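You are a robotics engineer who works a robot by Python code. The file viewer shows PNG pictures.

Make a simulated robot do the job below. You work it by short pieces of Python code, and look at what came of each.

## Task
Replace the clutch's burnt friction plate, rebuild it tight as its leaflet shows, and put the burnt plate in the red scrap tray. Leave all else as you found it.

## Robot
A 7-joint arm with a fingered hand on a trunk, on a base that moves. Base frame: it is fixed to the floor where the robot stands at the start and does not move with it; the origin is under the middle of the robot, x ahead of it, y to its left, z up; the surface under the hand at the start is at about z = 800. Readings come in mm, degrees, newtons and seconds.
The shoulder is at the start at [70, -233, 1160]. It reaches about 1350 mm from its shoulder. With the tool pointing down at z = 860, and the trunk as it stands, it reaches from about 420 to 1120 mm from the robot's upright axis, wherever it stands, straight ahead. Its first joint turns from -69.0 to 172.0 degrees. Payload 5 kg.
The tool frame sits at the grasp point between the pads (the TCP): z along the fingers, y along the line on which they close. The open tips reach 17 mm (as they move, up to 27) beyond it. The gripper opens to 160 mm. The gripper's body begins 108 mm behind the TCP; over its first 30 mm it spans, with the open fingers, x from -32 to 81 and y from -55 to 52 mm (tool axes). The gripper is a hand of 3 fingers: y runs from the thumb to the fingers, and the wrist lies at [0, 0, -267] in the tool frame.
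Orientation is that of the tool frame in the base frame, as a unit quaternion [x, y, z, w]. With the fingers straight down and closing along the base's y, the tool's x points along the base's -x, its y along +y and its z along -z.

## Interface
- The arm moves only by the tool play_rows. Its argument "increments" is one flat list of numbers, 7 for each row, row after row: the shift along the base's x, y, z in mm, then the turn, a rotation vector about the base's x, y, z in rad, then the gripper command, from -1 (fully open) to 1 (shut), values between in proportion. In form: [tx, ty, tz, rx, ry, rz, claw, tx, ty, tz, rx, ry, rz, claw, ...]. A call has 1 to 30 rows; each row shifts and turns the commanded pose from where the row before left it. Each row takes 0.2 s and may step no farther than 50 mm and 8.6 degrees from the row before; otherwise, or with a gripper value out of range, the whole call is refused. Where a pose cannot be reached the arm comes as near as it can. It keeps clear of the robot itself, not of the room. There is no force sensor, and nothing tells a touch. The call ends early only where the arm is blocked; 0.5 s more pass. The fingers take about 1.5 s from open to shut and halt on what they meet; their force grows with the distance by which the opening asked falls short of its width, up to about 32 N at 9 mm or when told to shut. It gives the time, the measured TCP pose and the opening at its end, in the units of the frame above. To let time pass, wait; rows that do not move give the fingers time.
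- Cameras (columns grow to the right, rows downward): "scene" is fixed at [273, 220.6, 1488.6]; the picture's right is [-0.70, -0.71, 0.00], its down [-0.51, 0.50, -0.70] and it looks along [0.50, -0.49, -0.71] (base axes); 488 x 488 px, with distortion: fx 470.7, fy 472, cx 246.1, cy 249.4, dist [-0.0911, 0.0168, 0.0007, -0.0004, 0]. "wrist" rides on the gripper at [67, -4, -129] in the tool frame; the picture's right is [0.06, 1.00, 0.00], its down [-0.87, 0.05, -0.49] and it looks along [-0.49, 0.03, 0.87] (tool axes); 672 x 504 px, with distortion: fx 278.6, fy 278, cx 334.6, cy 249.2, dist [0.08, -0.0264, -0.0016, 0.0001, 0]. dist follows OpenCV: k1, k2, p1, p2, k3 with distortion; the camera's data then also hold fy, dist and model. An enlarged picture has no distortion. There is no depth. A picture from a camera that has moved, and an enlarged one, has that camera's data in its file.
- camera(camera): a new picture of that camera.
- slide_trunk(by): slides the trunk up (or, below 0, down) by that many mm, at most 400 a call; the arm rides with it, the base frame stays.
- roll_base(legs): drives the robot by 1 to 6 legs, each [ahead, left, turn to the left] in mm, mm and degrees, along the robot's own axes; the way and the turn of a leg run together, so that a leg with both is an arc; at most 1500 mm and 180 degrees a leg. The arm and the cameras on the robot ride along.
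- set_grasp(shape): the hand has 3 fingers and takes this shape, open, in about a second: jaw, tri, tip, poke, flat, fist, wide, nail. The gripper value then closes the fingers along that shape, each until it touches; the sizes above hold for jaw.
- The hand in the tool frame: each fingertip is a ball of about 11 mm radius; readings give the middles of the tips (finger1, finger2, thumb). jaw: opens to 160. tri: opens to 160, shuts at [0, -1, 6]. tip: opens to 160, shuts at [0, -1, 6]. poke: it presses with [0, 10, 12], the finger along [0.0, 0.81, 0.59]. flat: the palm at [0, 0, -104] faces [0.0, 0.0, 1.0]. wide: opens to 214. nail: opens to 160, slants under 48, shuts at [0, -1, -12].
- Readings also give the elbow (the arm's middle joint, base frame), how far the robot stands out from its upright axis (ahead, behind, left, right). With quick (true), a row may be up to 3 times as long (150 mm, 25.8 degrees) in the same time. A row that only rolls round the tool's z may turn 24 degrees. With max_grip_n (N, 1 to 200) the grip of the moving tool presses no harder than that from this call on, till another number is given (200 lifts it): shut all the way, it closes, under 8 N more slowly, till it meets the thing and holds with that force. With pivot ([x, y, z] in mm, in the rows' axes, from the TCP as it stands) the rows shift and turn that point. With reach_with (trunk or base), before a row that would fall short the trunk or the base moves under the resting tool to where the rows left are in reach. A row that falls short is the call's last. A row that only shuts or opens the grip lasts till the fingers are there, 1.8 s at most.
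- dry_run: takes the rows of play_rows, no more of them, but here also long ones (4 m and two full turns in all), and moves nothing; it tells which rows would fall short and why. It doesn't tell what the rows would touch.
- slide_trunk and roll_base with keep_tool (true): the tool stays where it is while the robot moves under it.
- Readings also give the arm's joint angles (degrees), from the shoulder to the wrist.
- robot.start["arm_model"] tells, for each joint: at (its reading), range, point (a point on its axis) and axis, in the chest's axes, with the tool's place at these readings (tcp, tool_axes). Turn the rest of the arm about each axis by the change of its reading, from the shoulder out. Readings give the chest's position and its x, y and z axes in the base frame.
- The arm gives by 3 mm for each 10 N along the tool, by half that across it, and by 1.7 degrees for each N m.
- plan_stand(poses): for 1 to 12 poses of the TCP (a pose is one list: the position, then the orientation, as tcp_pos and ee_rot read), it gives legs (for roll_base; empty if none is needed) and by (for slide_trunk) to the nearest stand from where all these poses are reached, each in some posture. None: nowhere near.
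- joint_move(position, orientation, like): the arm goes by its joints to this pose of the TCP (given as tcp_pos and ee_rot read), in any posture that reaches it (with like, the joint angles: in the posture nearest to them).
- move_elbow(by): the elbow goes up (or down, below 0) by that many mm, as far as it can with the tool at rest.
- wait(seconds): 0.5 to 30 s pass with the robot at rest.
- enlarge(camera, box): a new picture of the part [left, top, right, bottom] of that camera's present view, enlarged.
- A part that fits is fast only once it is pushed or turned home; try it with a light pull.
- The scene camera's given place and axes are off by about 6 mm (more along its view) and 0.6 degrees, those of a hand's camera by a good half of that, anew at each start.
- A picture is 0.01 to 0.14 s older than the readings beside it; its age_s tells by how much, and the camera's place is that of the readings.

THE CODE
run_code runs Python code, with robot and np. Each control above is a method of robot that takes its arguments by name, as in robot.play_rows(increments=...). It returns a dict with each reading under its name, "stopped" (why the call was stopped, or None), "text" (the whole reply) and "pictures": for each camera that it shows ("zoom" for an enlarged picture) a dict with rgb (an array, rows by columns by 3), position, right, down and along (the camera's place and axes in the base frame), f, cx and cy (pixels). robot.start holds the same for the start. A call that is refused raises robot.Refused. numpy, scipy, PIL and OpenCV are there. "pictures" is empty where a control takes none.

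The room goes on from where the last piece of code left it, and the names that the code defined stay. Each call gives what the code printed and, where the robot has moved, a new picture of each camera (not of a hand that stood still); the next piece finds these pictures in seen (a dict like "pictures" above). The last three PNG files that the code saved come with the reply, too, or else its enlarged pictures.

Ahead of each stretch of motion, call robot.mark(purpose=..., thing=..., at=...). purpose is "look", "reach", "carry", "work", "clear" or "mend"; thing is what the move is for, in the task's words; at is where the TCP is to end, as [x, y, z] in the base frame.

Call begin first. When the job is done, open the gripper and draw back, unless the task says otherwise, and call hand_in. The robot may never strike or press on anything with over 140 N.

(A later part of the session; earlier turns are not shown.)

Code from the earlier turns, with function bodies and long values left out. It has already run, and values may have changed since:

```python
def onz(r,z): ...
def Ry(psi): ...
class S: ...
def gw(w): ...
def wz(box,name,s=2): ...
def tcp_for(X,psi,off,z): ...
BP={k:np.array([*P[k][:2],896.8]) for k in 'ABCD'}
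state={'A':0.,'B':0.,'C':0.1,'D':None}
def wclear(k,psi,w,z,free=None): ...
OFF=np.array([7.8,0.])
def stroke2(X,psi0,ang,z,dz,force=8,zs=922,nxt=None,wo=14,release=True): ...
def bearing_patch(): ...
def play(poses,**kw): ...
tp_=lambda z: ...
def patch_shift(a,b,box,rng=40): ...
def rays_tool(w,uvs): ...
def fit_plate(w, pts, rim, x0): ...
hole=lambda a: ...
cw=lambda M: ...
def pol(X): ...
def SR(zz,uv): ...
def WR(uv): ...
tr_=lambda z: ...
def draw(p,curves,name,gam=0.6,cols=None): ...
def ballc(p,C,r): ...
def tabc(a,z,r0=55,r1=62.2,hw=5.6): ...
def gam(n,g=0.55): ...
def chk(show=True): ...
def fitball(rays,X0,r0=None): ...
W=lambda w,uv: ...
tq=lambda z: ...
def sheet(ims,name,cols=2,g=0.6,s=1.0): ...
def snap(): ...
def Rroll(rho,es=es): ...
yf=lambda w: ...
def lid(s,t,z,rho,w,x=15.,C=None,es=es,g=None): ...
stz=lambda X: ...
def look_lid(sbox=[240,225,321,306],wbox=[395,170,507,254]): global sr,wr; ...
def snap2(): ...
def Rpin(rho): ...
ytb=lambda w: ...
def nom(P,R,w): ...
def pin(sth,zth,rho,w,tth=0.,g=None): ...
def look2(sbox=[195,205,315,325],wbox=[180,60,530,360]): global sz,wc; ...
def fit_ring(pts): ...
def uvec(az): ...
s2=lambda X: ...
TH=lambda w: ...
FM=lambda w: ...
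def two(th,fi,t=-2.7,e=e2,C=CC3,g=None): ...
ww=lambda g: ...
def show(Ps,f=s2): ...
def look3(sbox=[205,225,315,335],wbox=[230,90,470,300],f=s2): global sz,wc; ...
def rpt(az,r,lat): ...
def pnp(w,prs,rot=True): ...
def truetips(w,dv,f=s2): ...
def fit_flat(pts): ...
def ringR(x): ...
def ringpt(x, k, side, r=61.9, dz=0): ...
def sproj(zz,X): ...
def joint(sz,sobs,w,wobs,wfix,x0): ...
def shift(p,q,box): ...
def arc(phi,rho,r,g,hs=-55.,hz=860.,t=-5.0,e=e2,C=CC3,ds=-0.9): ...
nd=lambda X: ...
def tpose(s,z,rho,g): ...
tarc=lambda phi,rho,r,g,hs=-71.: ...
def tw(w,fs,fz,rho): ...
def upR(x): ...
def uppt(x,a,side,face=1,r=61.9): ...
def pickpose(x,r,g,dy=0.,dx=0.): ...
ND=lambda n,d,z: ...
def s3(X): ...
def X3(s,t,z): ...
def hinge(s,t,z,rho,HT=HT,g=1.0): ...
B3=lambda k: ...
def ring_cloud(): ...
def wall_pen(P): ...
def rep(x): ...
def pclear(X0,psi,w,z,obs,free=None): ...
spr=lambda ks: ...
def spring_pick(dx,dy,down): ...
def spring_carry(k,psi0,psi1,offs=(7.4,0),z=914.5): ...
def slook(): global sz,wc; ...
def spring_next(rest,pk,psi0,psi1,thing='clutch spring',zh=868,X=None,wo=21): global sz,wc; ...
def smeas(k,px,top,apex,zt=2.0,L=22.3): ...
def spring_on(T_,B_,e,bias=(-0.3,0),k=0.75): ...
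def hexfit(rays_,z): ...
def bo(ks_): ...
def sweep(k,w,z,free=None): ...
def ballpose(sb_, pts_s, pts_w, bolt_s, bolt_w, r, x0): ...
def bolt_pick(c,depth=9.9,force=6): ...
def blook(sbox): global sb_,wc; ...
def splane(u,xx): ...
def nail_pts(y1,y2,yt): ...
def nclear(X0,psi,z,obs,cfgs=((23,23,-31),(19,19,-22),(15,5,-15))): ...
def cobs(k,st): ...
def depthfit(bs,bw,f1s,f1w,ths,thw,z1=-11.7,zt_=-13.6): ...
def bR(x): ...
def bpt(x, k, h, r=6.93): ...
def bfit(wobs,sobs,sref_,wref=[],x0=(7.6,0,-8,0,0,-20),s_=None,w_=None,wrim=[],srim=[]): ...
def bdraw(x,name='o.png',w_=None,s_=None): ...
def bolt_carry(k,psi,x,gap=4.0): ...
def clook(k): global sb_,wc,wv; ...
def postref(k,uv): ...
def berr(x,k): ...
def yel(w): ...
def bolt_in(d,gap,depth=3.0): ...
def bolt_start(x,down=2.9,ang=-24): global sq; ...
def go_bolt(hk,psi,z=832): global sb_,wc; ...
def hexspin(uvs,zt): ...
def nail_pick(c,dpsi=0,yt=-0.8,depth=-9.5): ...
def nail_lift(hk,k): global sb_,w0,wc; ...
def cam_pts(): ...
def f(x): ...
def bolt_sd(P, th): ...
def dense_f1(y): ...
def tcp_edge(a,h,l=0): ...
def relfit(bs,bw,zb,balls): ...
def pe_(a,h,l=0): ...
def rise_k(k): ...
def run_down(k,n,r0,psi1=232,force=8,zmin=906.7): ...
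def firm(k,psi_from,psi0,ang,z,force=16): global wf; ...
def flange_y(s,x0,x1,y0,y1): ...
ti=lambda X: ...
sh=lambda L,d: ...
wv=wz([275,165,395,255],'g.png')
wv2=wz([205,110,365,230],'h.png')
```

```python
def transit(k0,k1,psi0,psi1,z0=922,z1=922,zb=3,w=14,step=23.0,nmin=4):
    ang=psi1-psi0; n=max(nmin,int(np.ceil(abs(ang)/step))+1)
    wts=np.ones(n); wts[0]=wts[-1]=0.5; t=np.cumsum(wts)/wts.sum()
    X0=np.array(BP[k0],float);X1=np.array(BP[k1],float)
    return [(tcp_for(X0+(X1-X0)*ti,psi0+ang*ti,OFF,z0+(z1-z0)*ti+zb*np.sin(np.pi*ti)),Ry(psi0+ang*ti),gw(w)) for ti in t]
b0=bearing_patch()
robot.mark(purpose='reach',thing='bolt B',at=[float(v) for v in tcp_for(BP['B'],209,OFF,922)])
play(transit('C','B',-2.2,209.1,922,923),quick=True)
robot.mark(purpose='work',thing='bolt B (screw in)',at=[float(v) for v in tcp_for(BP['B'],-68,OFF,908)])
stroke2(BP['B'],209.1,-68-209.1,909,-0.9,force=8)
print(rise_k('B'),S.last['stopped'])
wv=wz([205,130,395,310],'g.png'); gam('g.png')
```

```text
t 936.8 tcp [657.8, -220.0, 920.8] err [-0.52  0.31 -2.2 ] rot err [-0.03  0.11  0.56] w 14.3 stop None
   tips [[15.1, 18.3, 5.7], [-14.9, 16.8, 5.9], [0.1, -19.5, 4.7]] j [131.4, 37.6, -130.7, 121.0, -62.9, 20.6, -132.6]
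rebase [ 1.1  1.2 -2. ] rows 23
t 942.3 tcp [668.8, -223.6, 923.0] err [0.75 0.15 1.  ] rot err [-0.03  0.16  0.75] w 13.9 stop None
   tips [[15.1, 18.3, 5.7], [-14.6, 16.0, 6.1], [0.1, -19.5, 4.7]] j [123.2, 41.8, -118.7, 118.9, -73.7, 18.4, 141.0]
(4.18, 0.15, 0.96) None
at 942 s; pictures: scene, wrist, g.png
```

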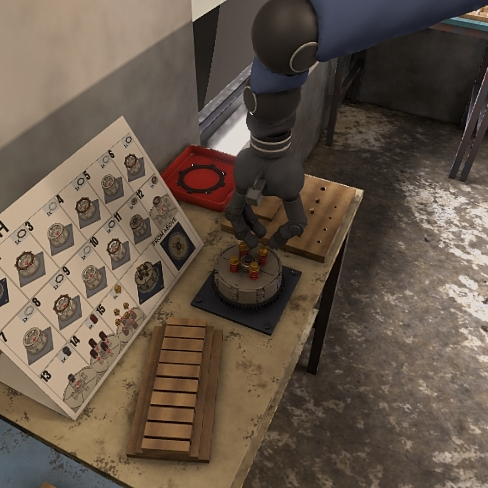

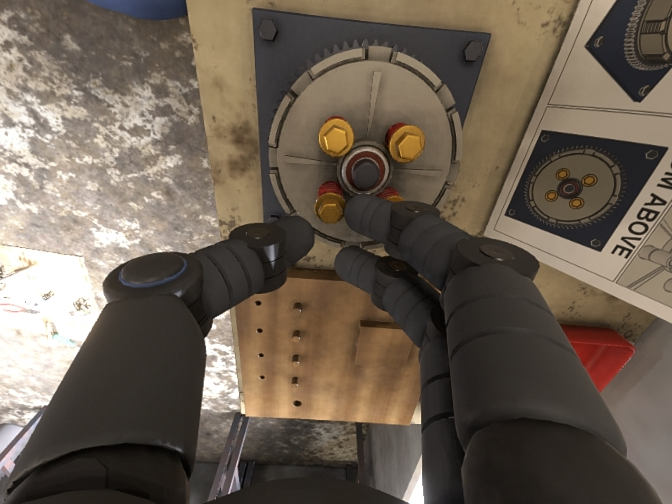

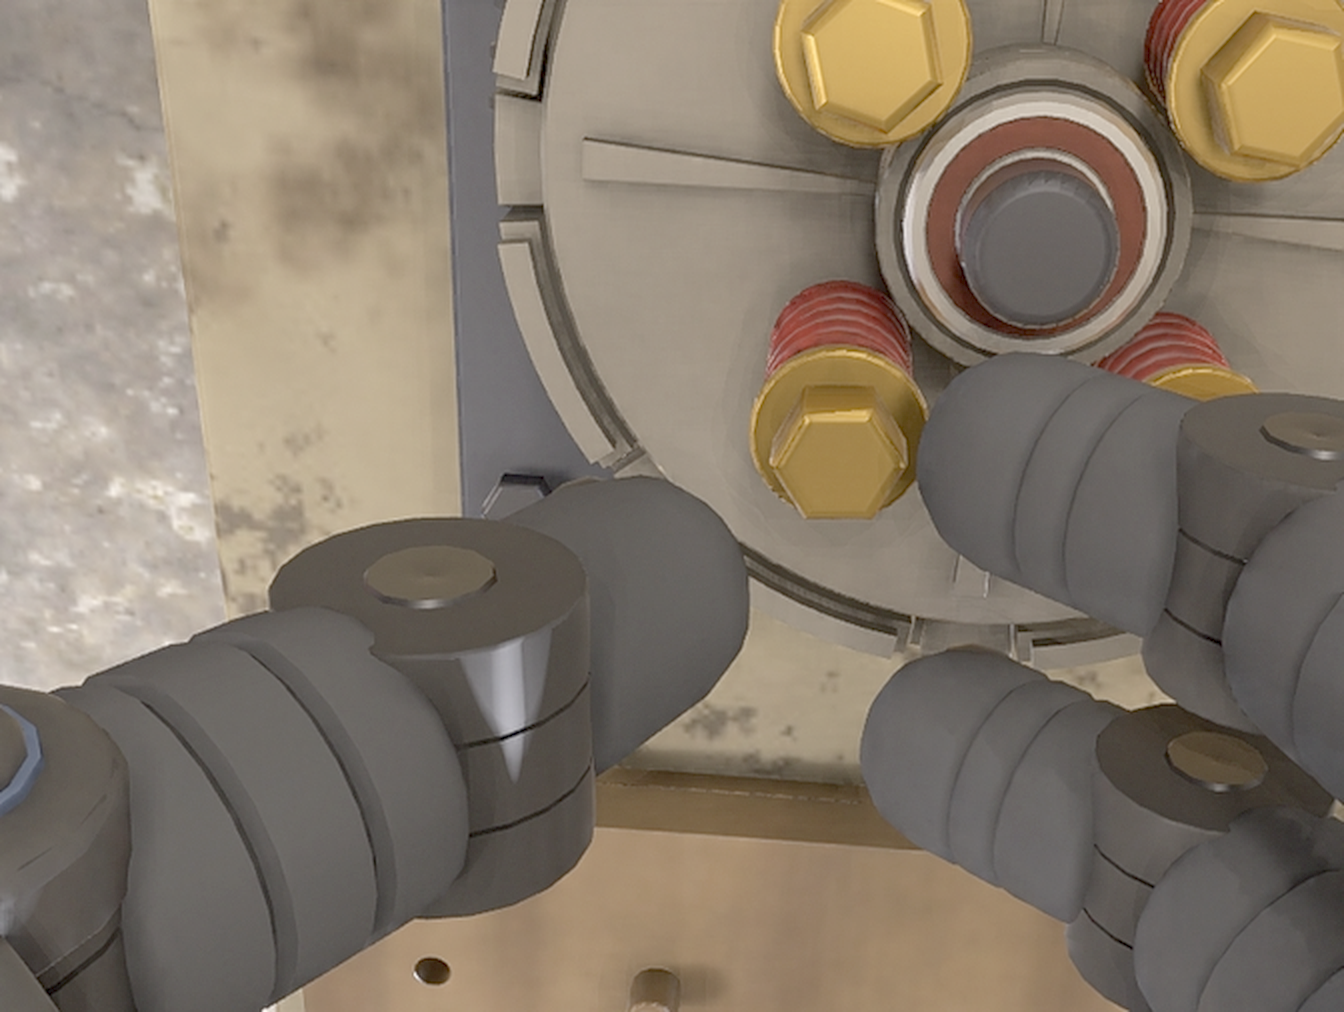

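```python
rB=run_down('B',3,4.18,force=8,zmin=907.0)
wv=wz([205,100,425,265],'g.png'); gam('g.png')
```

```text
t 946.0 tcp [659.7, -222.4, 923.7] err [-0.63  0.26  1.7 ] rot err [0.05 0.15 0.62] w 14.5 stop None
   tips [[15.1, 18.3, 5.7], [-15.3, 17.6, 5.9], [0.1, -19.5, 4.7]] j [133.2, 36.7, -133.4, 120.8, -60.7, 21.5, -155.9]
rebase [ 0.7 -0.6  1.8] rows 24
t 951.6 tcp [666.1, -223.8, 919.2] err [-1.95 -0.05 -2.8 ] rot err [0.03 0.25 0.59] w 14.0 stop None
   tips [[15.1, 18.3, 5.7], [-14.9, 14.5, 5.2], [0.1, -18.4, 4.7]] j [122.6, 42.0, -118.2, 119.1, -73.9, 18.1, 141.3]
RISE B (3.43, 0.07, 0.96) bearing 1.9 None
t 955.3 tcp [658.3, -222.6, 922.3] err [-2.03  0.06  0.3 ] rot err [0.16 0.2  0.36] w 14.7 stop None
   tips [[15.1, 18.3, 5.7], [-14.7, 17.5, 6.3], [-0.3, -19.3, 4.9]] j [132.6, 37.1, -132.6, 120.9, -61.4, 21.2, -155.7]
rebase [-1.3  0.4 -0.9] rows 24
t 960.9 tcp [667.0, -224.5, 921.1] err [-1.05 -0.75 -0.9 ] rot err [-0.03  0.16  0.68] w 13.6 stop None
   tips [[15.1, 18.3, 5.7], [-14.7, 16.0, 6.1], [-0.3, -19.3, 4.9]] j [123.1, 41.8, -118.9, 118.9, -73.6, 18.2, 141.0]
RISE B (2.58, 0.07, 0.96) bearing 2.3 None
t 964.6 tcp [658.9, -222.9, 921.9] err [-1.43 -0.24 -0.1 ] rot err [-0.   -0.    0.72] w 13.1 stop None
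   tips [[15.2, 18.6, 7.1], [-14.6, 15.9, 6.5], [-0.3, -19.3, 4.9]] j [133.4, 36.6, -133.8, 121.0, -60.4, 21.3, -155.9]
rebase [-0.2  0.9  0.1] rows 24
t 970.5 tcp [666.3, -226.2, 921.7] err [-1.75 -2.45 -0.3 ] rot err [0.19 0.28 0.59] w 14.0 stop None
   tips [[13.9, 17.9, 5.9], [-15.3, 16.1, 4.6], [-0.1, -18.4, 4.8]] j [122.9, 42.0, -118.4, 118.9, -73.9, 18.4, 140.9]
RISE B (1.82, 0.0, 0.92) bearing 1.1 None
at 970 s; pictures: scene, wrist, g.png
```

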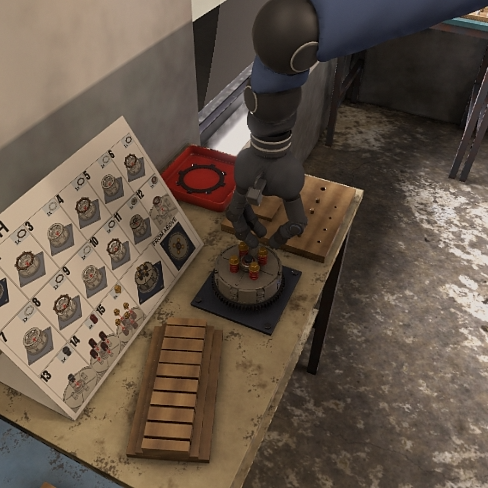

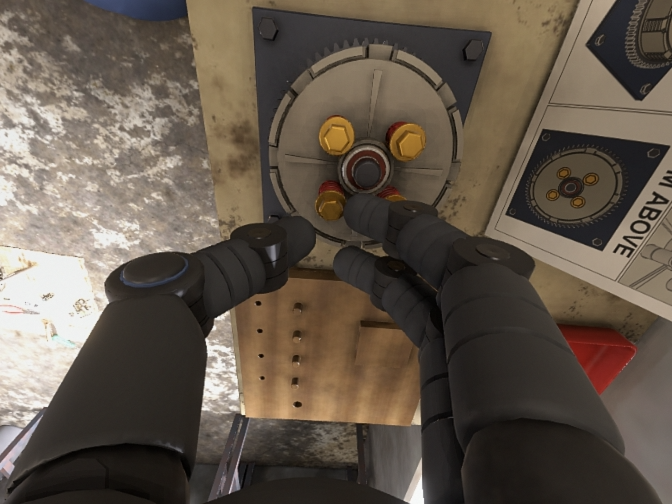

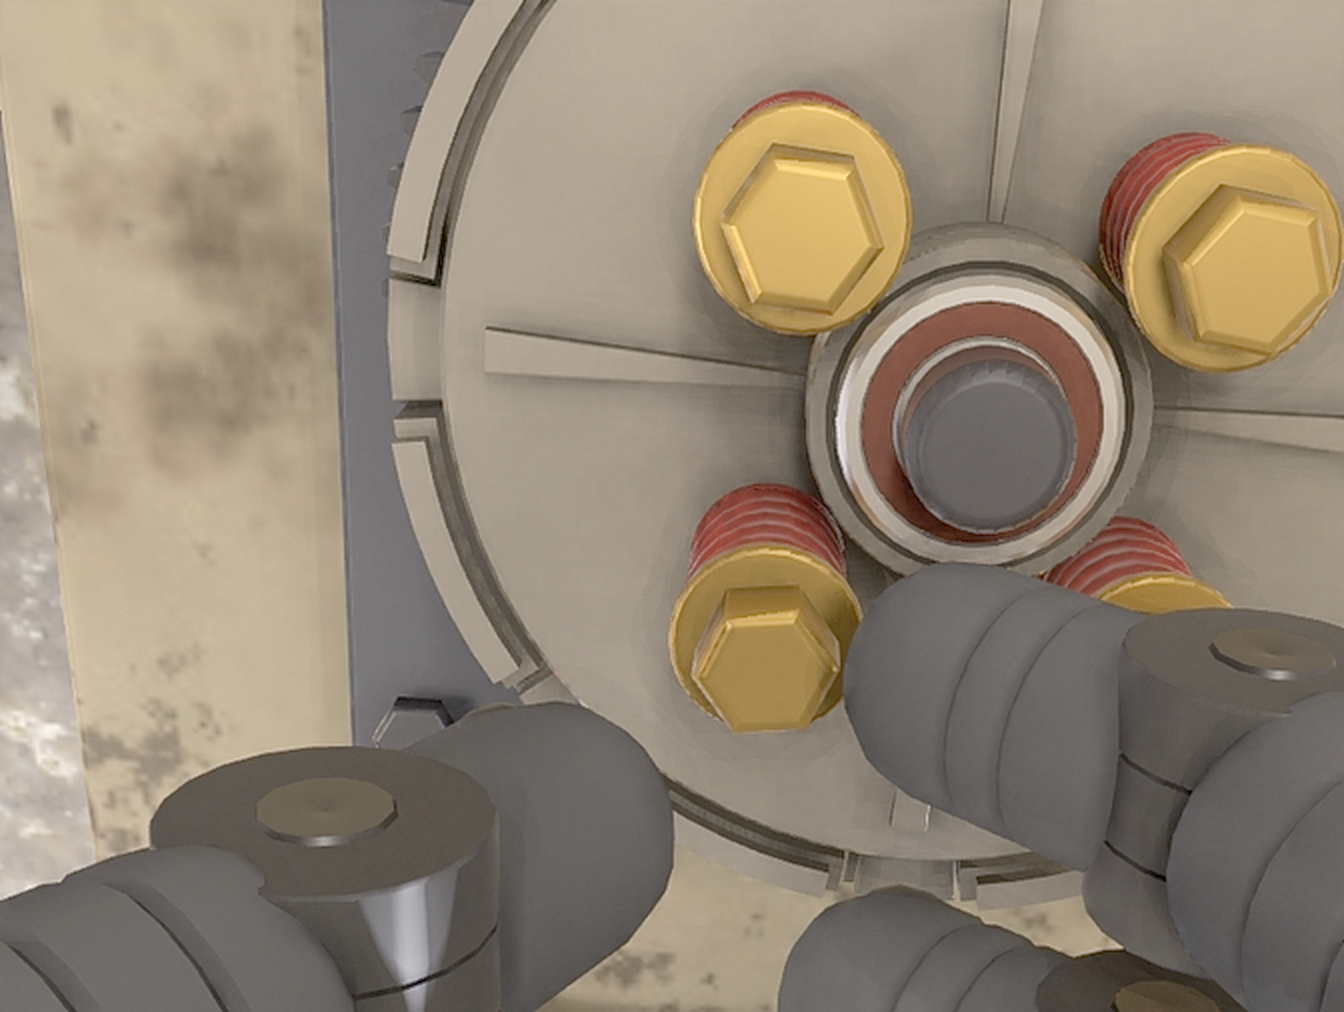

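```python
rB=run_down('B',2,rB,force=10,zmin=907.0)
wv=wz([205,100,425,265],'g.png'); gam('g.png')
```

```text
t 974.1 tcp [658.6, -224.5, 922.4] err [-1.73 -1.84  0.4 ] rot err [0.31 0.15 0.82] w 14.6 stop None
   tips [[14.8, 17.4, 5.9], [-14.9, 16.7, 6.1], [0.3, -18.7, 5.2]] j [133.0, 37.0, -133.2, 120.8, -61.1, 21.4, -156.3]
rebase [ 0.7 -1.1 -1.2] rows 24
t 980.0 tcp [666.9, -223.9, 922.8] err [-1.15 -0.15  0.8 ] rot err [0.16 0.03 0.68] w 14.6 stop None
   tips [[15.1, 18.2, 5.6], [-14.9, 16.7, 6.1], [0.3, -18.7, 5.2]] j [123.2, 41.9, -119.0, 119.2, -73.2, 18.1, 141.3]
RISE B (0.97, -0.07, 0.96) bearing 1.1 None
t 983.7 tcp [659.6, -223.5, 922.7] err [-0.73 -0.84  0.7 ] rot err [0.16 0.2  0.72] w 14.7 stop None
   tips [[15.1, 18.2, 5.6], [-14.9, 16.7, 6.1], [0.3, -18.7, 5.2]] j [133.9, 36.4, -134.3, 120.9, -60.0, 21.8, -155.8]
rebase [-0.8 -1.6  1.2] rows 24
t 988.9 tcp [666.7, -222.5, 921.3] err [-1.35  1.25 -0.7 ] rot err [-0.06 -0.1   0.68] w 14.9 stop None
   tips [[14.8, 16.7, 6.0], [-14.9, 16.7, 6.1], [0.3, -18.7, 5.2]] j [123.0, 41.9, -118.6, 119.1, -73.7, 18.0, 141.3]
RISE B (0.32, -0.07, 0.96) bearing 1.3 None
at 989 s; pictures: scene, wrist, g.png
```

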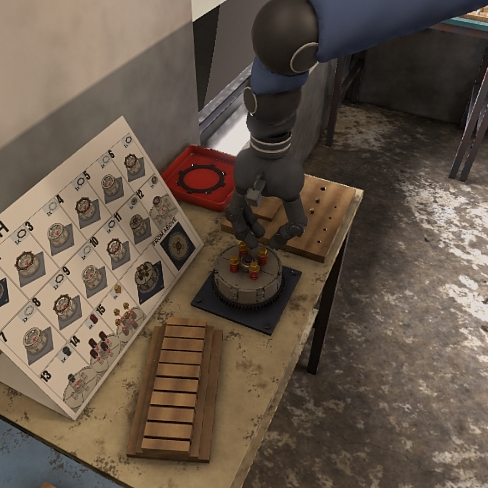

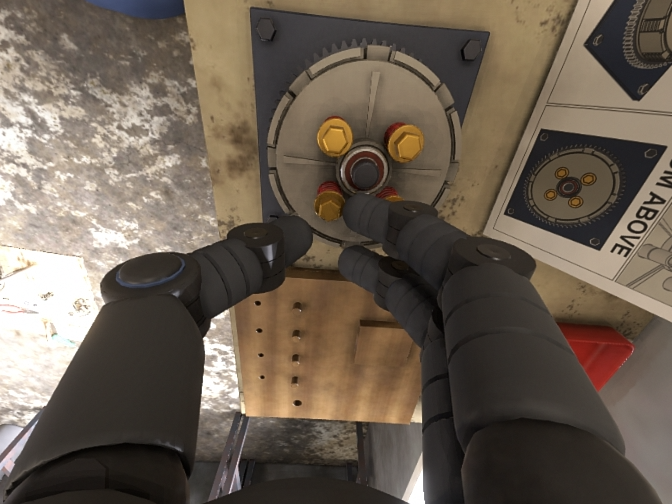

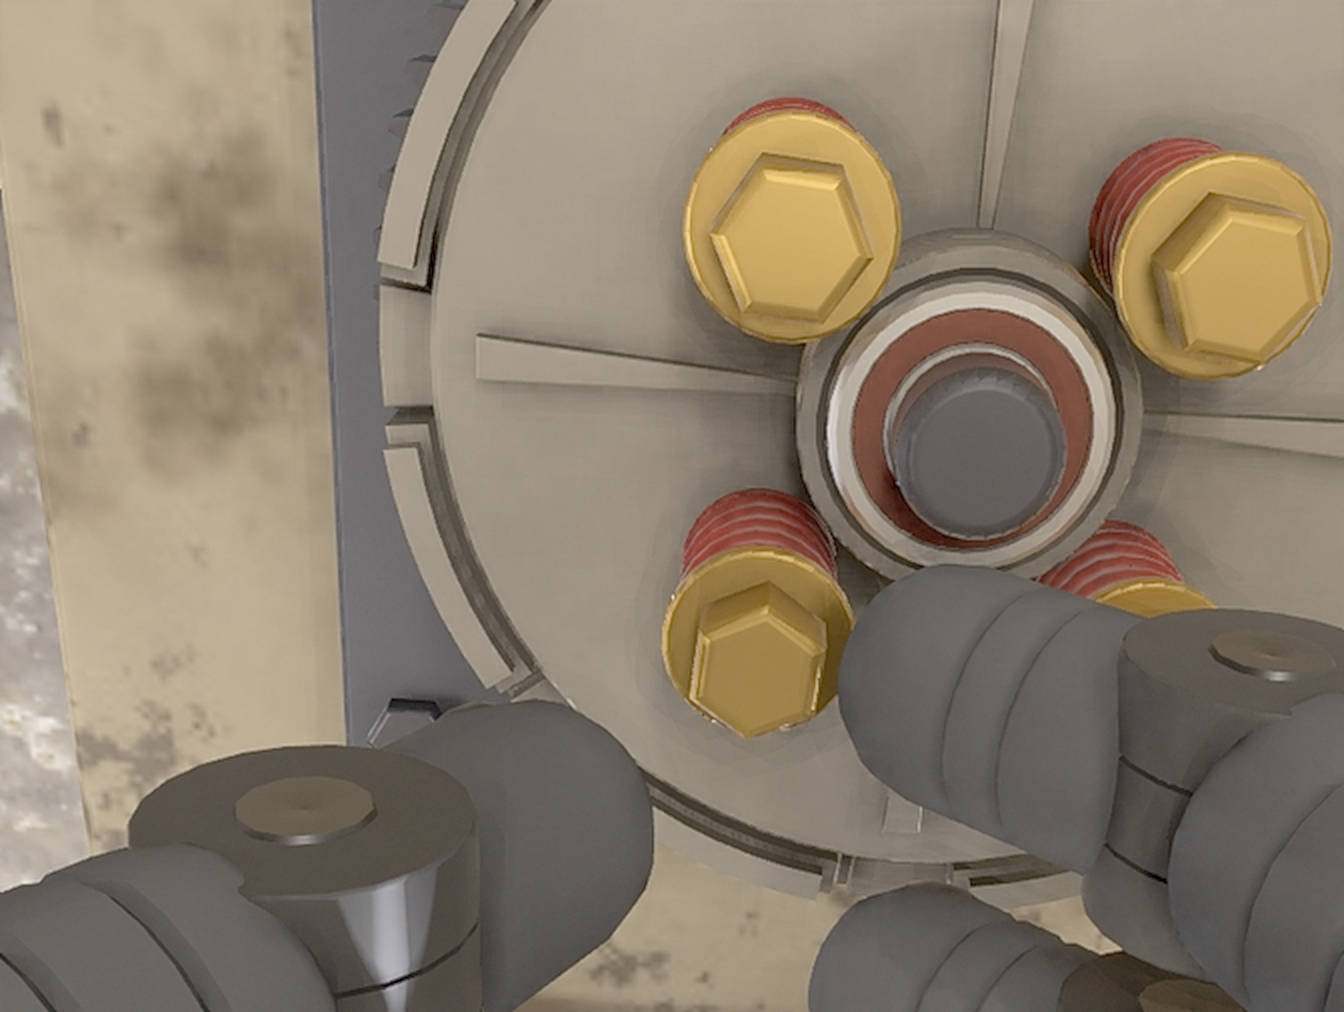

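```python
print('B',hexfit([W(wv,q) for q in [(764,613),(823,653),(813,711),(751,737),(693,701),(700,645)]],896.8))
print('D',hexfit([W(wv,q) for q in [(766,171),(843,179),(868,256),(819,317),(744,308),(715,237)]],896.4))
print('C',hexfit([W(wv,q) for q in [(1231,226),(1303,231),(1321,302),(1268,362),(1195,346),(1170,279)]],896.4))
state['B']=0
for k in 'BAD':
    print(k)
    for psi in range(-80,251,10):
        print(psi, wclear(k,psi,10,904.5), wclear(k,psi,14,904.5))
print([ (k,rise_k(k)) for k in 'ABCD'])
```

```text
B (array([ 664.74, -217.47,  896.8 ]), np.float64(50.183022409159605), np.float64(6.373844318383131))
D (array([ 651.01, -181.55,  896.4 ]), np.float64(17.568900072566436), np.float64(6.3723973542022145))
C (array([ 687.25, -168.12,  896.4 ]), np.float64(17.147284902813773), np.float64(6.204317305980193))
B
-80 {} {'f1': -0.2}
-70 {'f1n': -1.2} {'f1n': -1.2}
-60 {'f1n': -1.8} {'f1n': -1.8}
-50 {'f1n': -1.5} {'f1': 0.8, 'f1n': -2.1}
-40 {'f2': -0.5, 'f2n': 0.3} {'f1': 0.8, 'f1n': -0.9, 'f2': -1.4, 'f2n': -1.6}
-30 {'f1n': -0.1, 'f2': -2.4, 'f2n': -3.4} {'f1n': -0.9, 'f2': -3.2, 'f2n': -3.6}
-20 {'f1n': -0.1, 'f2': -3.7, 'f2n': -3.9} {'f1n': -0.8, 'f2': -3.7, 'f2n': -3.5}
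-10 {'f2': -3.7, 'f2n': -1.1} {'f1': 0.7, 'f1n': 0.9, 'f2': -3.5, 'f2n': -0.9}
0 {'f1': 0.4, 'f2': -2.2, 'f2n': -0.5} {'f1': 0.1, 'f1n': 0.9, 'f2': -2.0, 'f2n': -0.9}
10 {'f1': 0.9, 'f2': 0.7, 'f2n': -1.8} {'f1': -0.2, 'f2': 0.9, 'f2n': -2.1}
20 {'f2': 0.8, 'f2n': -2.2} {'f2': 0.8, 'f2n': -2.2}
30 {'f2': 0.8, 'f2n': -2.2} {'f2': 0.8, 'f2n': -2.2}
40 {'f2': 0.8, 'f2n': -2.2} {'f2': 0.8, 'f2n': -0.6}
50 {'f2': -0.6, 'f2n': 0.2} {'f2': -1.4, 'f2n': -1.6}
60 {'f2': -2.6, 'f2n': -3.6} {'f2': -3.2, 'f2n': -3.6}
70 {'f2': -3.7, 'f2n': -3.9} {'f2': -3.7, 'f2n': -3.5, 'thn': 0.8}
80 {'f2': -3.7, 'f2n': -1.4, 'thn': -0.9} {'f2': -3.5, 'f2n': -0.9, 'th': 0.1, 'thn': -2.0}
90 {'f2': -2.6, 'f2n': -0.9, 'th': 0.7, 'thn': -0.4} {'f2': -2.5, 'f2n': -0.0, 'th': 0.0, 'thn': -1.4}
100 {'f2': 0.3, 'thn': 0.7} {'th': -0.0, 'thn': 0.2}
110 {'th': 0.8, 'thn': -0.3} {'th': 0.8, 'thn': -0.4}
120 {'th': 0.4, 'thn': -1.3} {'th': 0.1, 'thn': -1.3}
130 {'th': 0.3, 'thn': -1.4} {'th': 0.0, 'thn': -1.4}
140 {'th': 0.3, 'thn': -1.4} {'th': 0.0, 'thn': -1.4}
150 {'th': 0.5, 'thn': -1.4} {'th': 0.3, 'thn': -1.4}
160 {'thn': -1.0} {'thn': -1.3}
170 {'thn': -1.1} {'th': -0.1, 'thn': -2.1}
180 {'th': 0.4, 'thn': -0.8} {'th': -0.3, 'thn': -1.9}
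190 {'thn': 0.7} {'th': -0.0, 'thn': 0.2}
200 {} {'thn': -0.4}
210 {} {}
220 {} {}
230 {} {}
240 {} {}
250 {} {}
A
-80 {'thn': 0.7} {'th': -0.0, 'thn': 0.2}
-70 {} {'thn': -0.4}
-60 {} {}
-50 {} {}
-40 {} {}
-30 {} {}
-20 {} {}
-10 {} {}
0 {'f1': 0.8} {'f1': 0.1}
10 {} {'f1': -0.2}
20 {'f1n': -0.9} {'f1n': -0.9}
30 {'f1n': -1.6} {'f1n': -1.8}
40 {'f1n': -1.4} {'f1': 0.8, 'f1n': -2.1}
50 {'f2': -0.3, 'f2n': 0.5} {'f1': 0.8, 'f1n': -0.7, 'f2': -1.4, 'f2n': -1.3}
60 {'f1n': -0.1, 'f2': -2.2, 'f2n': -3.2} {'f1n': -0.9, 'f2': -3.2, 'f2n': -3.6}
70 {'f1n': -0.0, 'f2': -3.7, 'f2n': -3.9} {'f1n': -0.6, 'f2': -3.7, 'f2n': -3.6}
80 {'f2': -3.7, 'f2n': -1.5} {'f1': 0.9, 'f1n': 0.9, 'f2': -3.5, 'f2n': -0.9}
90 {'f1': 0.7, 'f2': -2.3, 'f2n': -0.8} {'f1': 0.1, 'f2': -2.2, 'f2n': -0.7}
100 {'f2': 0.5, 'f2n': -1.8} {'f1': -0.2, 'f2n': -2.0}
110 {'f2': 0.8, 'f2n': -2.2} {'f2': 0.8, 'f2n': -2.2}
120 {'f2': 0.8, 'f2n': -2.2} {'f2': 0.8, 'f2n': -2.2}
130 {'f2': 0.8, 'f2n': -2.2} {'f2': 0.8, 'f2n': -0.8}
140 {'f2': -0.5, 'f2n': 0.3} {'f2': -1.4, 'f2n': -1.6}
150 {'f2': -2.4, 'f2n': -3.4} {'f2': -3.2, 'f2n': -3.6}
160 {'f2': -3.7, 'f2n': -3.9} {'f2': -3.7, 'f2n': -3.5}
170 {'f2': -3.7, 'f2n': -1.1, 'thn': -0.7} {'f2': -3.5, 'f2n': -0.9, 'th': 0.1, 'thn': -1.8}
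180 {'f2': -2.2, 'f2n': -0.5, 'th': 0.7, 'thn': -0.5} {'f2': -2.0, 'f2n': 0.4, 'th': 0.1, 'thn': -1.6}
190 {'f2': 0.7, 'thn': 0.7} {'th': -0.0, 'thn': 0.2}
200 {'th': 0.8, 'thn': -0.2} {'th': 0.8, 'thn': -0.4}
210 {'th': 0.4, 'thn': -1.3} {'th': 0.1, 'thn': -1.3}
220 {'th': 0.3, 'thn': -1.4} {'th': 0.0, 'thn': -1.4}
230 {'th': 0.3, 'thn': -1.4} {'th': 0.0, 'thn': -1.4}
240 {'th': 0.5, 'thn': -1.4} {'th': 0.3, 'thn': -1.4}
250 {'thn': -1.0} {'thn': -1.3}
D
-80 {'f2': 0.3, 'f2n': -1.7} {'f1': -0.2, 'f2n': -1.9}
-70 {'f2': 0.8, 'f2n': -2.2} {'f2': 0.8, 'f2n': -2.2}
-60 {'f2': 0.8, 'f2n': -2.2} {'f2': 0.8, 'f2n': -2.2}
-50 {'f2': 0.8, 'f2n': -2.2} {'f2': 0.8, 'f2n': -0.8}
-40 {'f2': -0.3, 'f2n': 0.5} {'f2': -1.4, 'f2n': -1.4}
-30 {'f2': -2.3, 'f2n': -3.3} {'f2': -3.2, 'f2n': -3.6}
-20 {'f2': -3.7, 'f2n': -3.9} {'f2': -3.7, 'f2n': -3.6, 'thn': 0.8}
-10 {'f2': -3.7, 'f2n': -1.5, 'thn': -1.1} {'f2': -3.5, 'f2n': -0.9, 'th': -0.1, 'thn': -2.1}
0 {'f2': -2.4, 'f2n': -0.9, 'th': 0.4, 'thn': -0.8} {'f2': -2.3, 'f2n': -0.0, 'th': -0.3, 'thn': -1.9}
10 {'f2': 0.4, 'thn': 0.7} {'th': -0.0, 'thn': 0.2}
20 {'th': 0.8, 'thn': -0.1} {'th': 0.8, 'thn': -0.4}
30 {'th': 0.4, 'thn': -1.3} {'th': 0.1, 'thn': -1.3}
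40 {'th': 0.3, 'thn': -1.4} {'th': 0.0, 'thn': -1.4}
50 {'th': 0.3, 'thn': -1.4} {'th': 0.0, 'thn': -1.4}
60 {'th': 0.4, 'thn': -1.4} {'th': 0.3, 'thn': -1.4}
70 {'thn': -1.0} {'thn': -1.3}
80 {'thn': -0.8} {'th': -0.0, 'thn': -1.8}
90 {'th': 0.6, 'thn': -0.6} {'th': -0.0, 'thn': -1.7}
100 {'thn': 0.7} {'th': -0.0, 'thn': 0.2}
110 {} {'thn': -0.4}
120 {} {}
130 {} {}
140 {} {}
150 {} {}
160 {} {}
170 {} {'f1': 0.7}
180 {'f1': 0.4} {'f1': 0.1, 'f1n': 0.9}
190 {'f1': 0.9} {'f1': -0.2}
200 {'f1n': -0.9} {'f1n': -0.9}
210 {'f1n': -1.7} {'f1n': -1.8}
220 {'f1n': -1.5} {'f1': 0.8, 'f1n': -2.1}
230 {'f1n': 0.8, 'f2': -0.6, 'f2n': 0.2} {'f1': 0.8, 'f1n': -0.8, 'f2': -1.4, 'f2n': -1.6}
240 {'f1n': -0.1, 'f2': -2.6, 'f2n': -3.6} {'f1n': -0.9, 'f2': -3.2, 'f2n': -3.6}
250 {'f1n': -0.1, 'f2': -3.7, 'f2n': -3.9} {'f1n': -0.8, 'f2': -3.7, 'f2n': -3.5}
[('A', (-0.11, 0.0, 0.97)), ('B', (0.32, -0.07, 0.96)), ('C', (0.0, -0.07, 0.96)), ('D', (0.0, 0.0, 0.96))]
at 989 s; pictures: 1397_zoom.png, 1398_zoom.png, 1399_zoom.png
```

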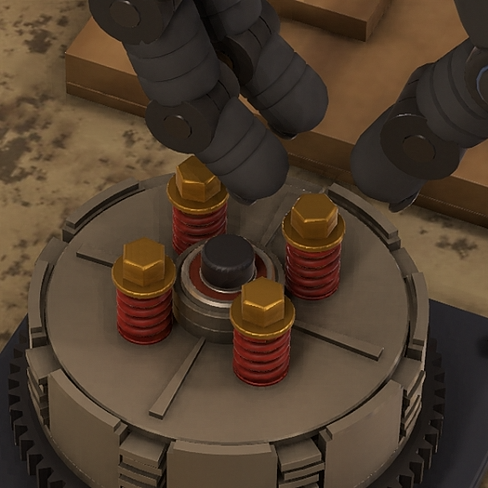

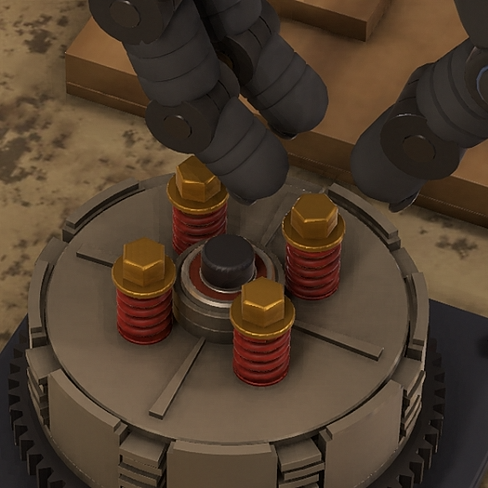

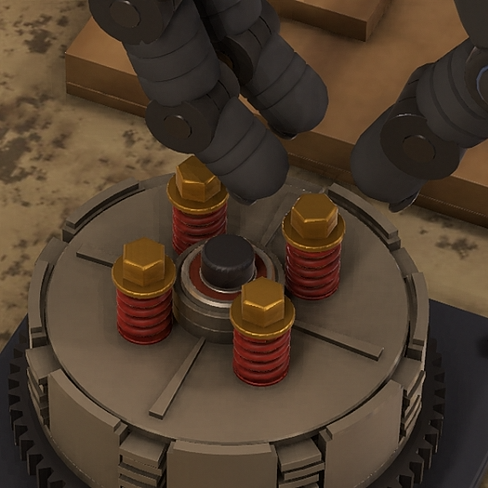

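```python
b0=bearing_patch()
robot.mark(purpose='work',thing='bolt B (tighten)',at=[float(v) for v in tcp_for(BP['B'],100,OFF,906.3)])
firm('B',-68,200.8,-100,906.3,force=12)
print(S.last['stopped'],S.p)
wv=wz([255,140,425,267],'g.png'); gam('g.png')
```

```text
t 992.3 tcp [656.1, -220.2, 921.5] err [-1.74 -0.92  0.5 ] rot err [0.11 0.02 0.52] w 15.0 stop None
   tips [[14.8, 16.7, 6.0], [-14.9, 16.7, 6.1], [0.3, -18.7, 5.2]] j [131.7, 37.7, -131.0, 121.2, -62.6, 20.7, -124.4]
t 996.3 tcp [662.2, -208.3, 906.6] err [-1.47  0.55  0.3 ] rot err [0.16 0.02 0.97] w 2.1 stop None
   tips [[14.7, 10.9, 6.0], [-14.9, 6.3, 4.1], [0.1, -10.7, 2.9]] j [123.3, 40.0, -121.0, 119.8, -70.4, 17.4, -25.6]
t 1000.0 tcp [663.0, -209.1, 921.3] err [-0.67 -0.25 -0.7 ] rot err [0.32 0.03 0.97] w 13.8 stop None
   tips [[15.2, 17.0, 6.1], [-15.2, 17.3, 6.1], [-0.2, -19.0, 4.9]] j [124.3, 40.2, -120.4, 119.7, -71.2, 18.7, -25.9]
None [ 663.67 -208.85  922.  ]
at 1000 s; pictures: scene, wrist, f.png, g.png
```

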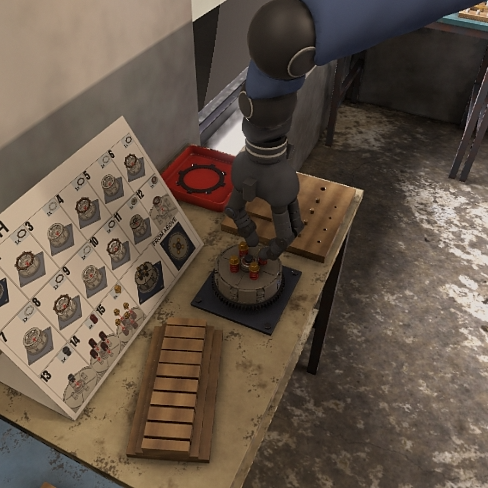

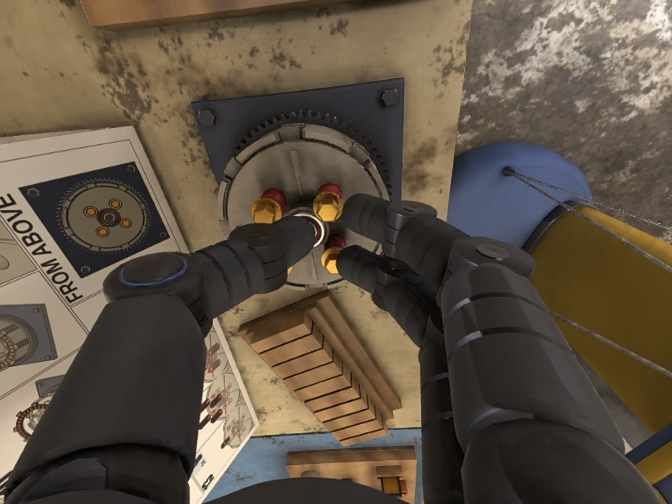

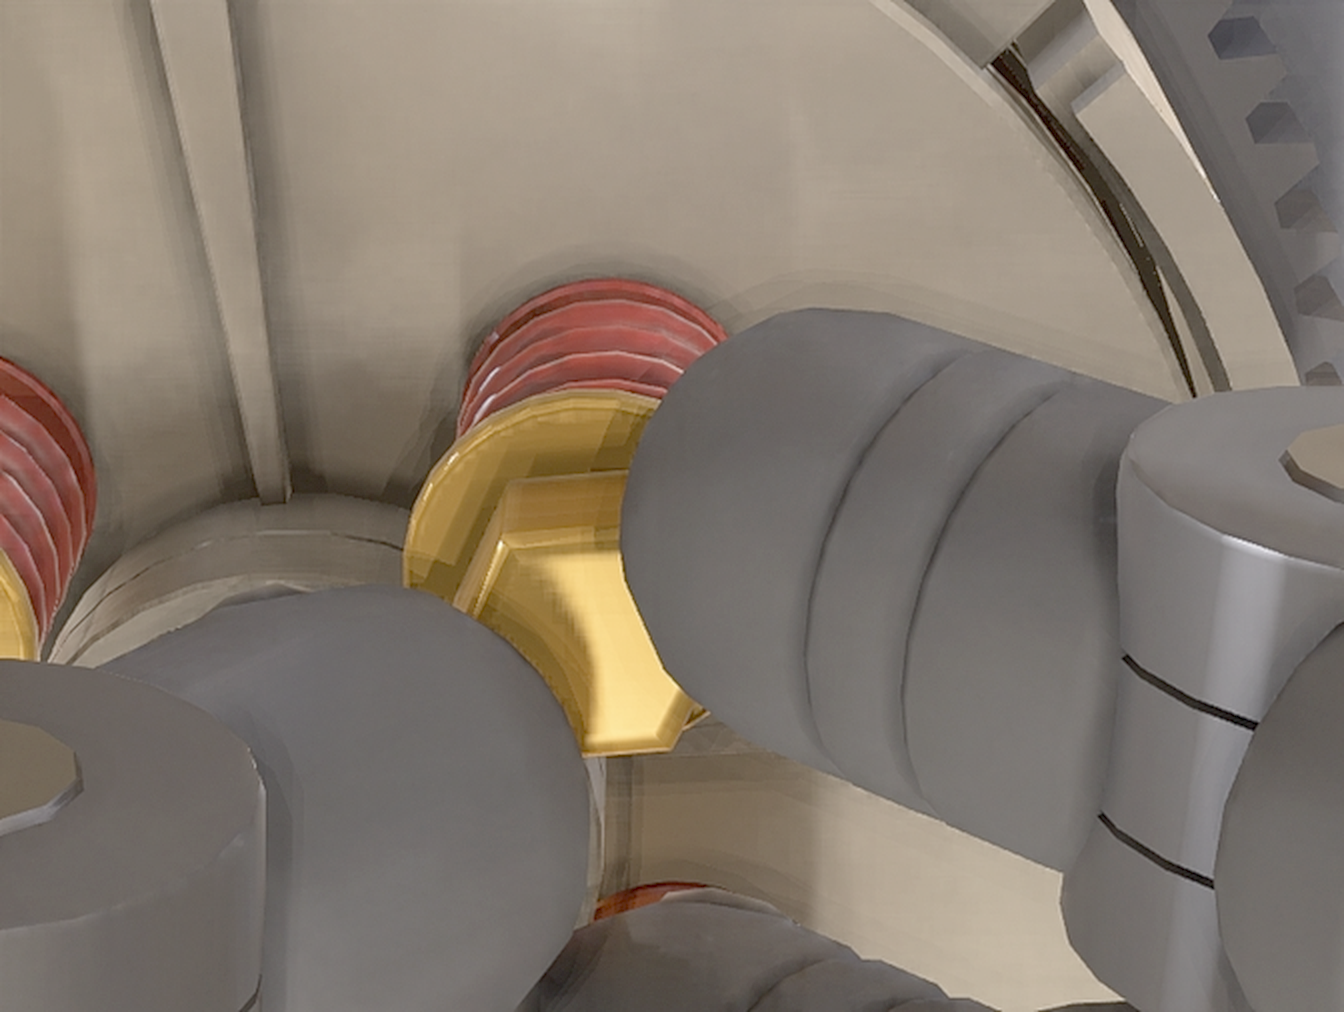

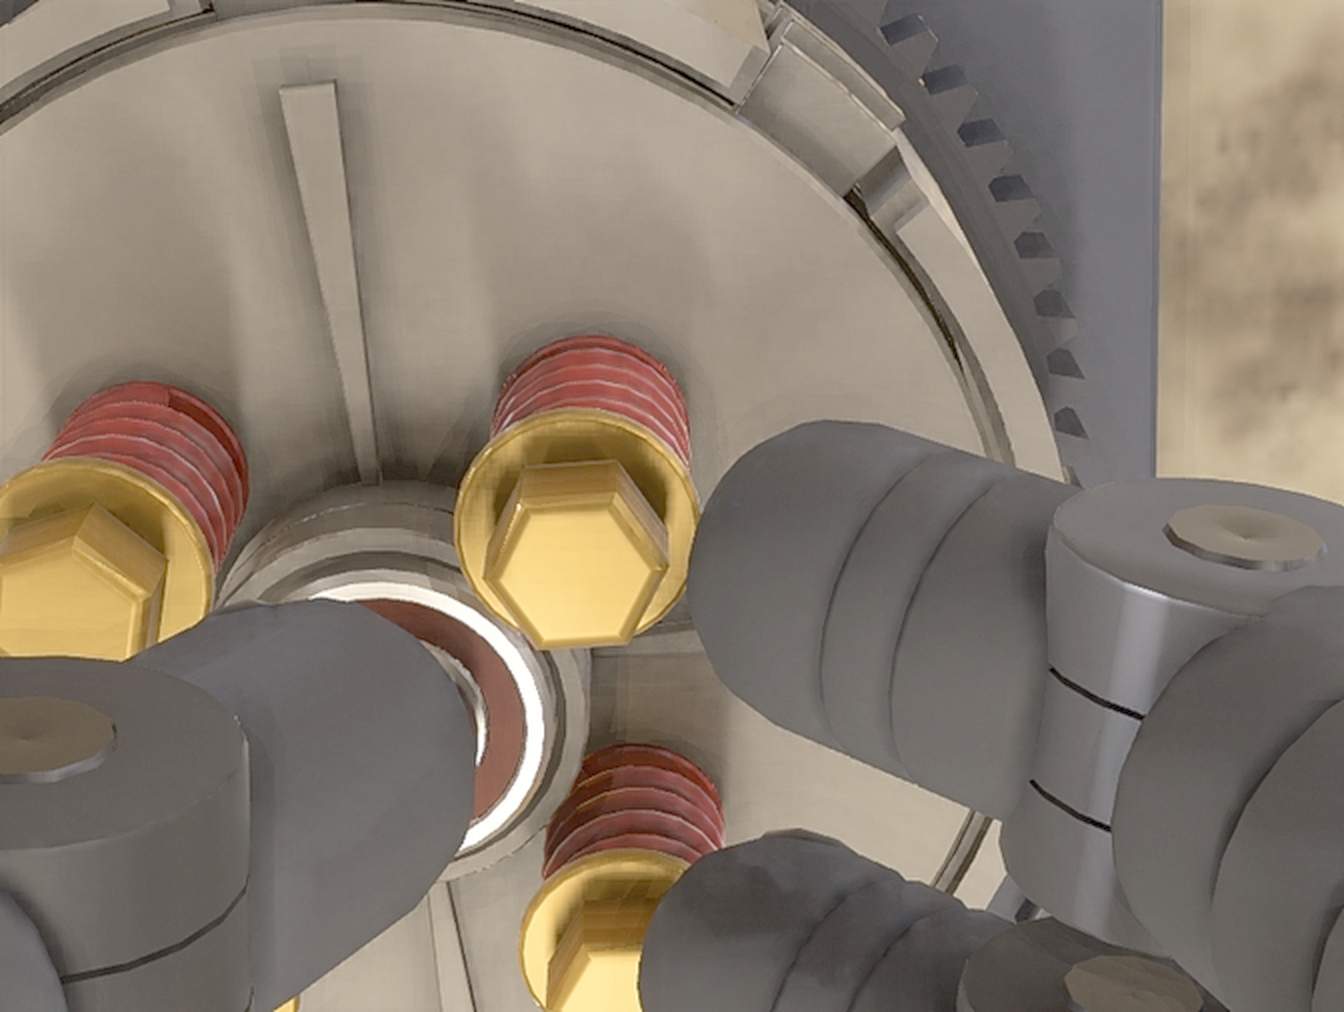

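```python
print('B',hexfit([W(wv,q) for q in [(521,503),(614,497),(667,567),(628,645),(536,649),(485,581)]],896.4))
wv2=wz([235,180,305,240],'h.png'); gam('h.png')
```

```text
B (array([ 665.57, -216.13,  896.4 ]), np.float64(19.46969231775352), np.float64(6.769826954707213))
at 1000 s; pictures: h.png
```

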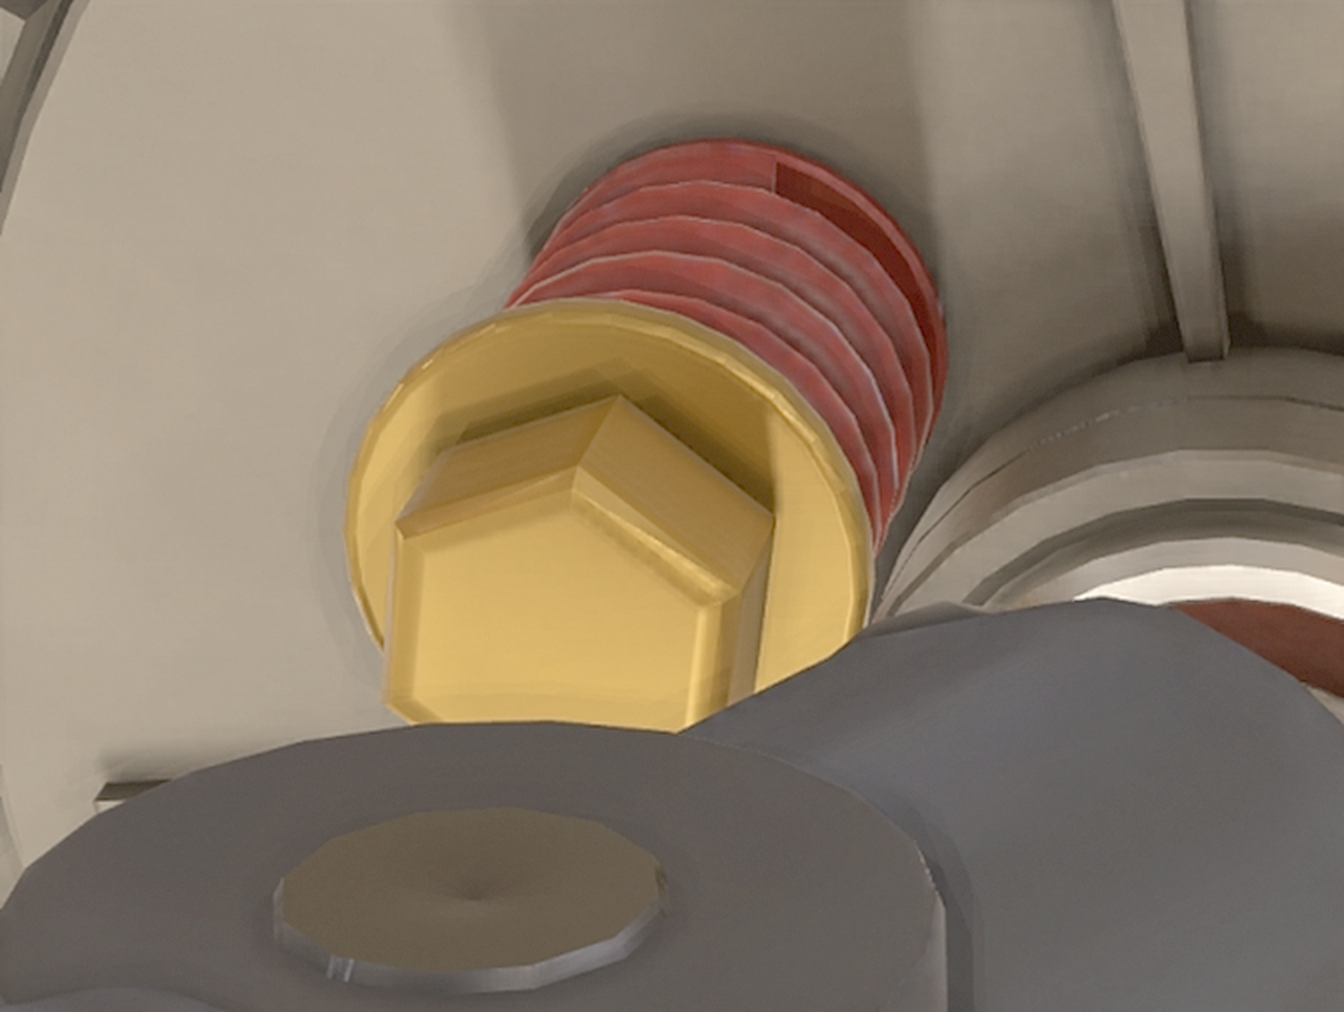

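```python
def edges(v,qs,z=896.0):
    P=np.array([onz(W(v,q),z) for q in qs]); d=np.diff(P,axis=0); a=np.arctan2(d[:,1],d[:,0])
    return np.round(np.degrees(a)%60,1), np.degrees(np.angle(np.exp(6j*a).mean()))/6%60
print('A',edges(wv2,[(384,700),(398,522),(578,467),(740,590)]))
robot.mark(purpose='work',thing='bolt B (tighten)',at=[float(v) for v in tcp_for(BP['B'],150,OFF,905)])
firm('B',100.8,230,-80,904.8,force=16)
print(S.last['stopped'],S.p)
wv=wz([255,140,425,267],'g.png'); gam('g.png')
```

```text
A (array([32.8, 32.4, 33.2]), np.float64(32.81230774440441))
t 1001.9 tcp [660.1, -223.0, 919.7] err [-0.02 -0.51 -1.3 ] rot err [0.21 0.35 0.93] w 14.5 stop None
   tips [[15.2, 17.0, 6.1], [-15.2, 17.3, 6.1], [-0.2, -19.0, 4.9]] j [130.2, 38.5, -129.3, 120.4, -64.5, 20.6, -155.0]
t 1005.2 tcp [658.5, -213.4, 905.8] err [ 0.12 -0.79  1.  ] rot err [ 0.16 -0.28  0.45] w 3.1 stop None
   tips [[15.1, 11.0, 5.8], [-14.9, 0.8, 2.1], [0.4, -12.7, 2.7]] j [124.3, 40.3, -122.4, 120.8, -69.4, 17.1, -74.0]
t 1006.8 tcp [657.1, -213.9, 922.1] err [-1.28 -1.29  0.1 ] rot err [ 0.08 -0.14  0.57] w 14.6 stop None
   tips [[15.9, 17.3, 5.8], [-14.9, 14.8, 4.9], [0.4, -17.9, 3.9]] j [125.5, 40.4, -121.7, 120.5, -70.5, 18.6, -74.5]
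None [ 658.38 -212.61  922.  ]
at 1007 s; pictures: scene, wrist, f.png, g.png
```

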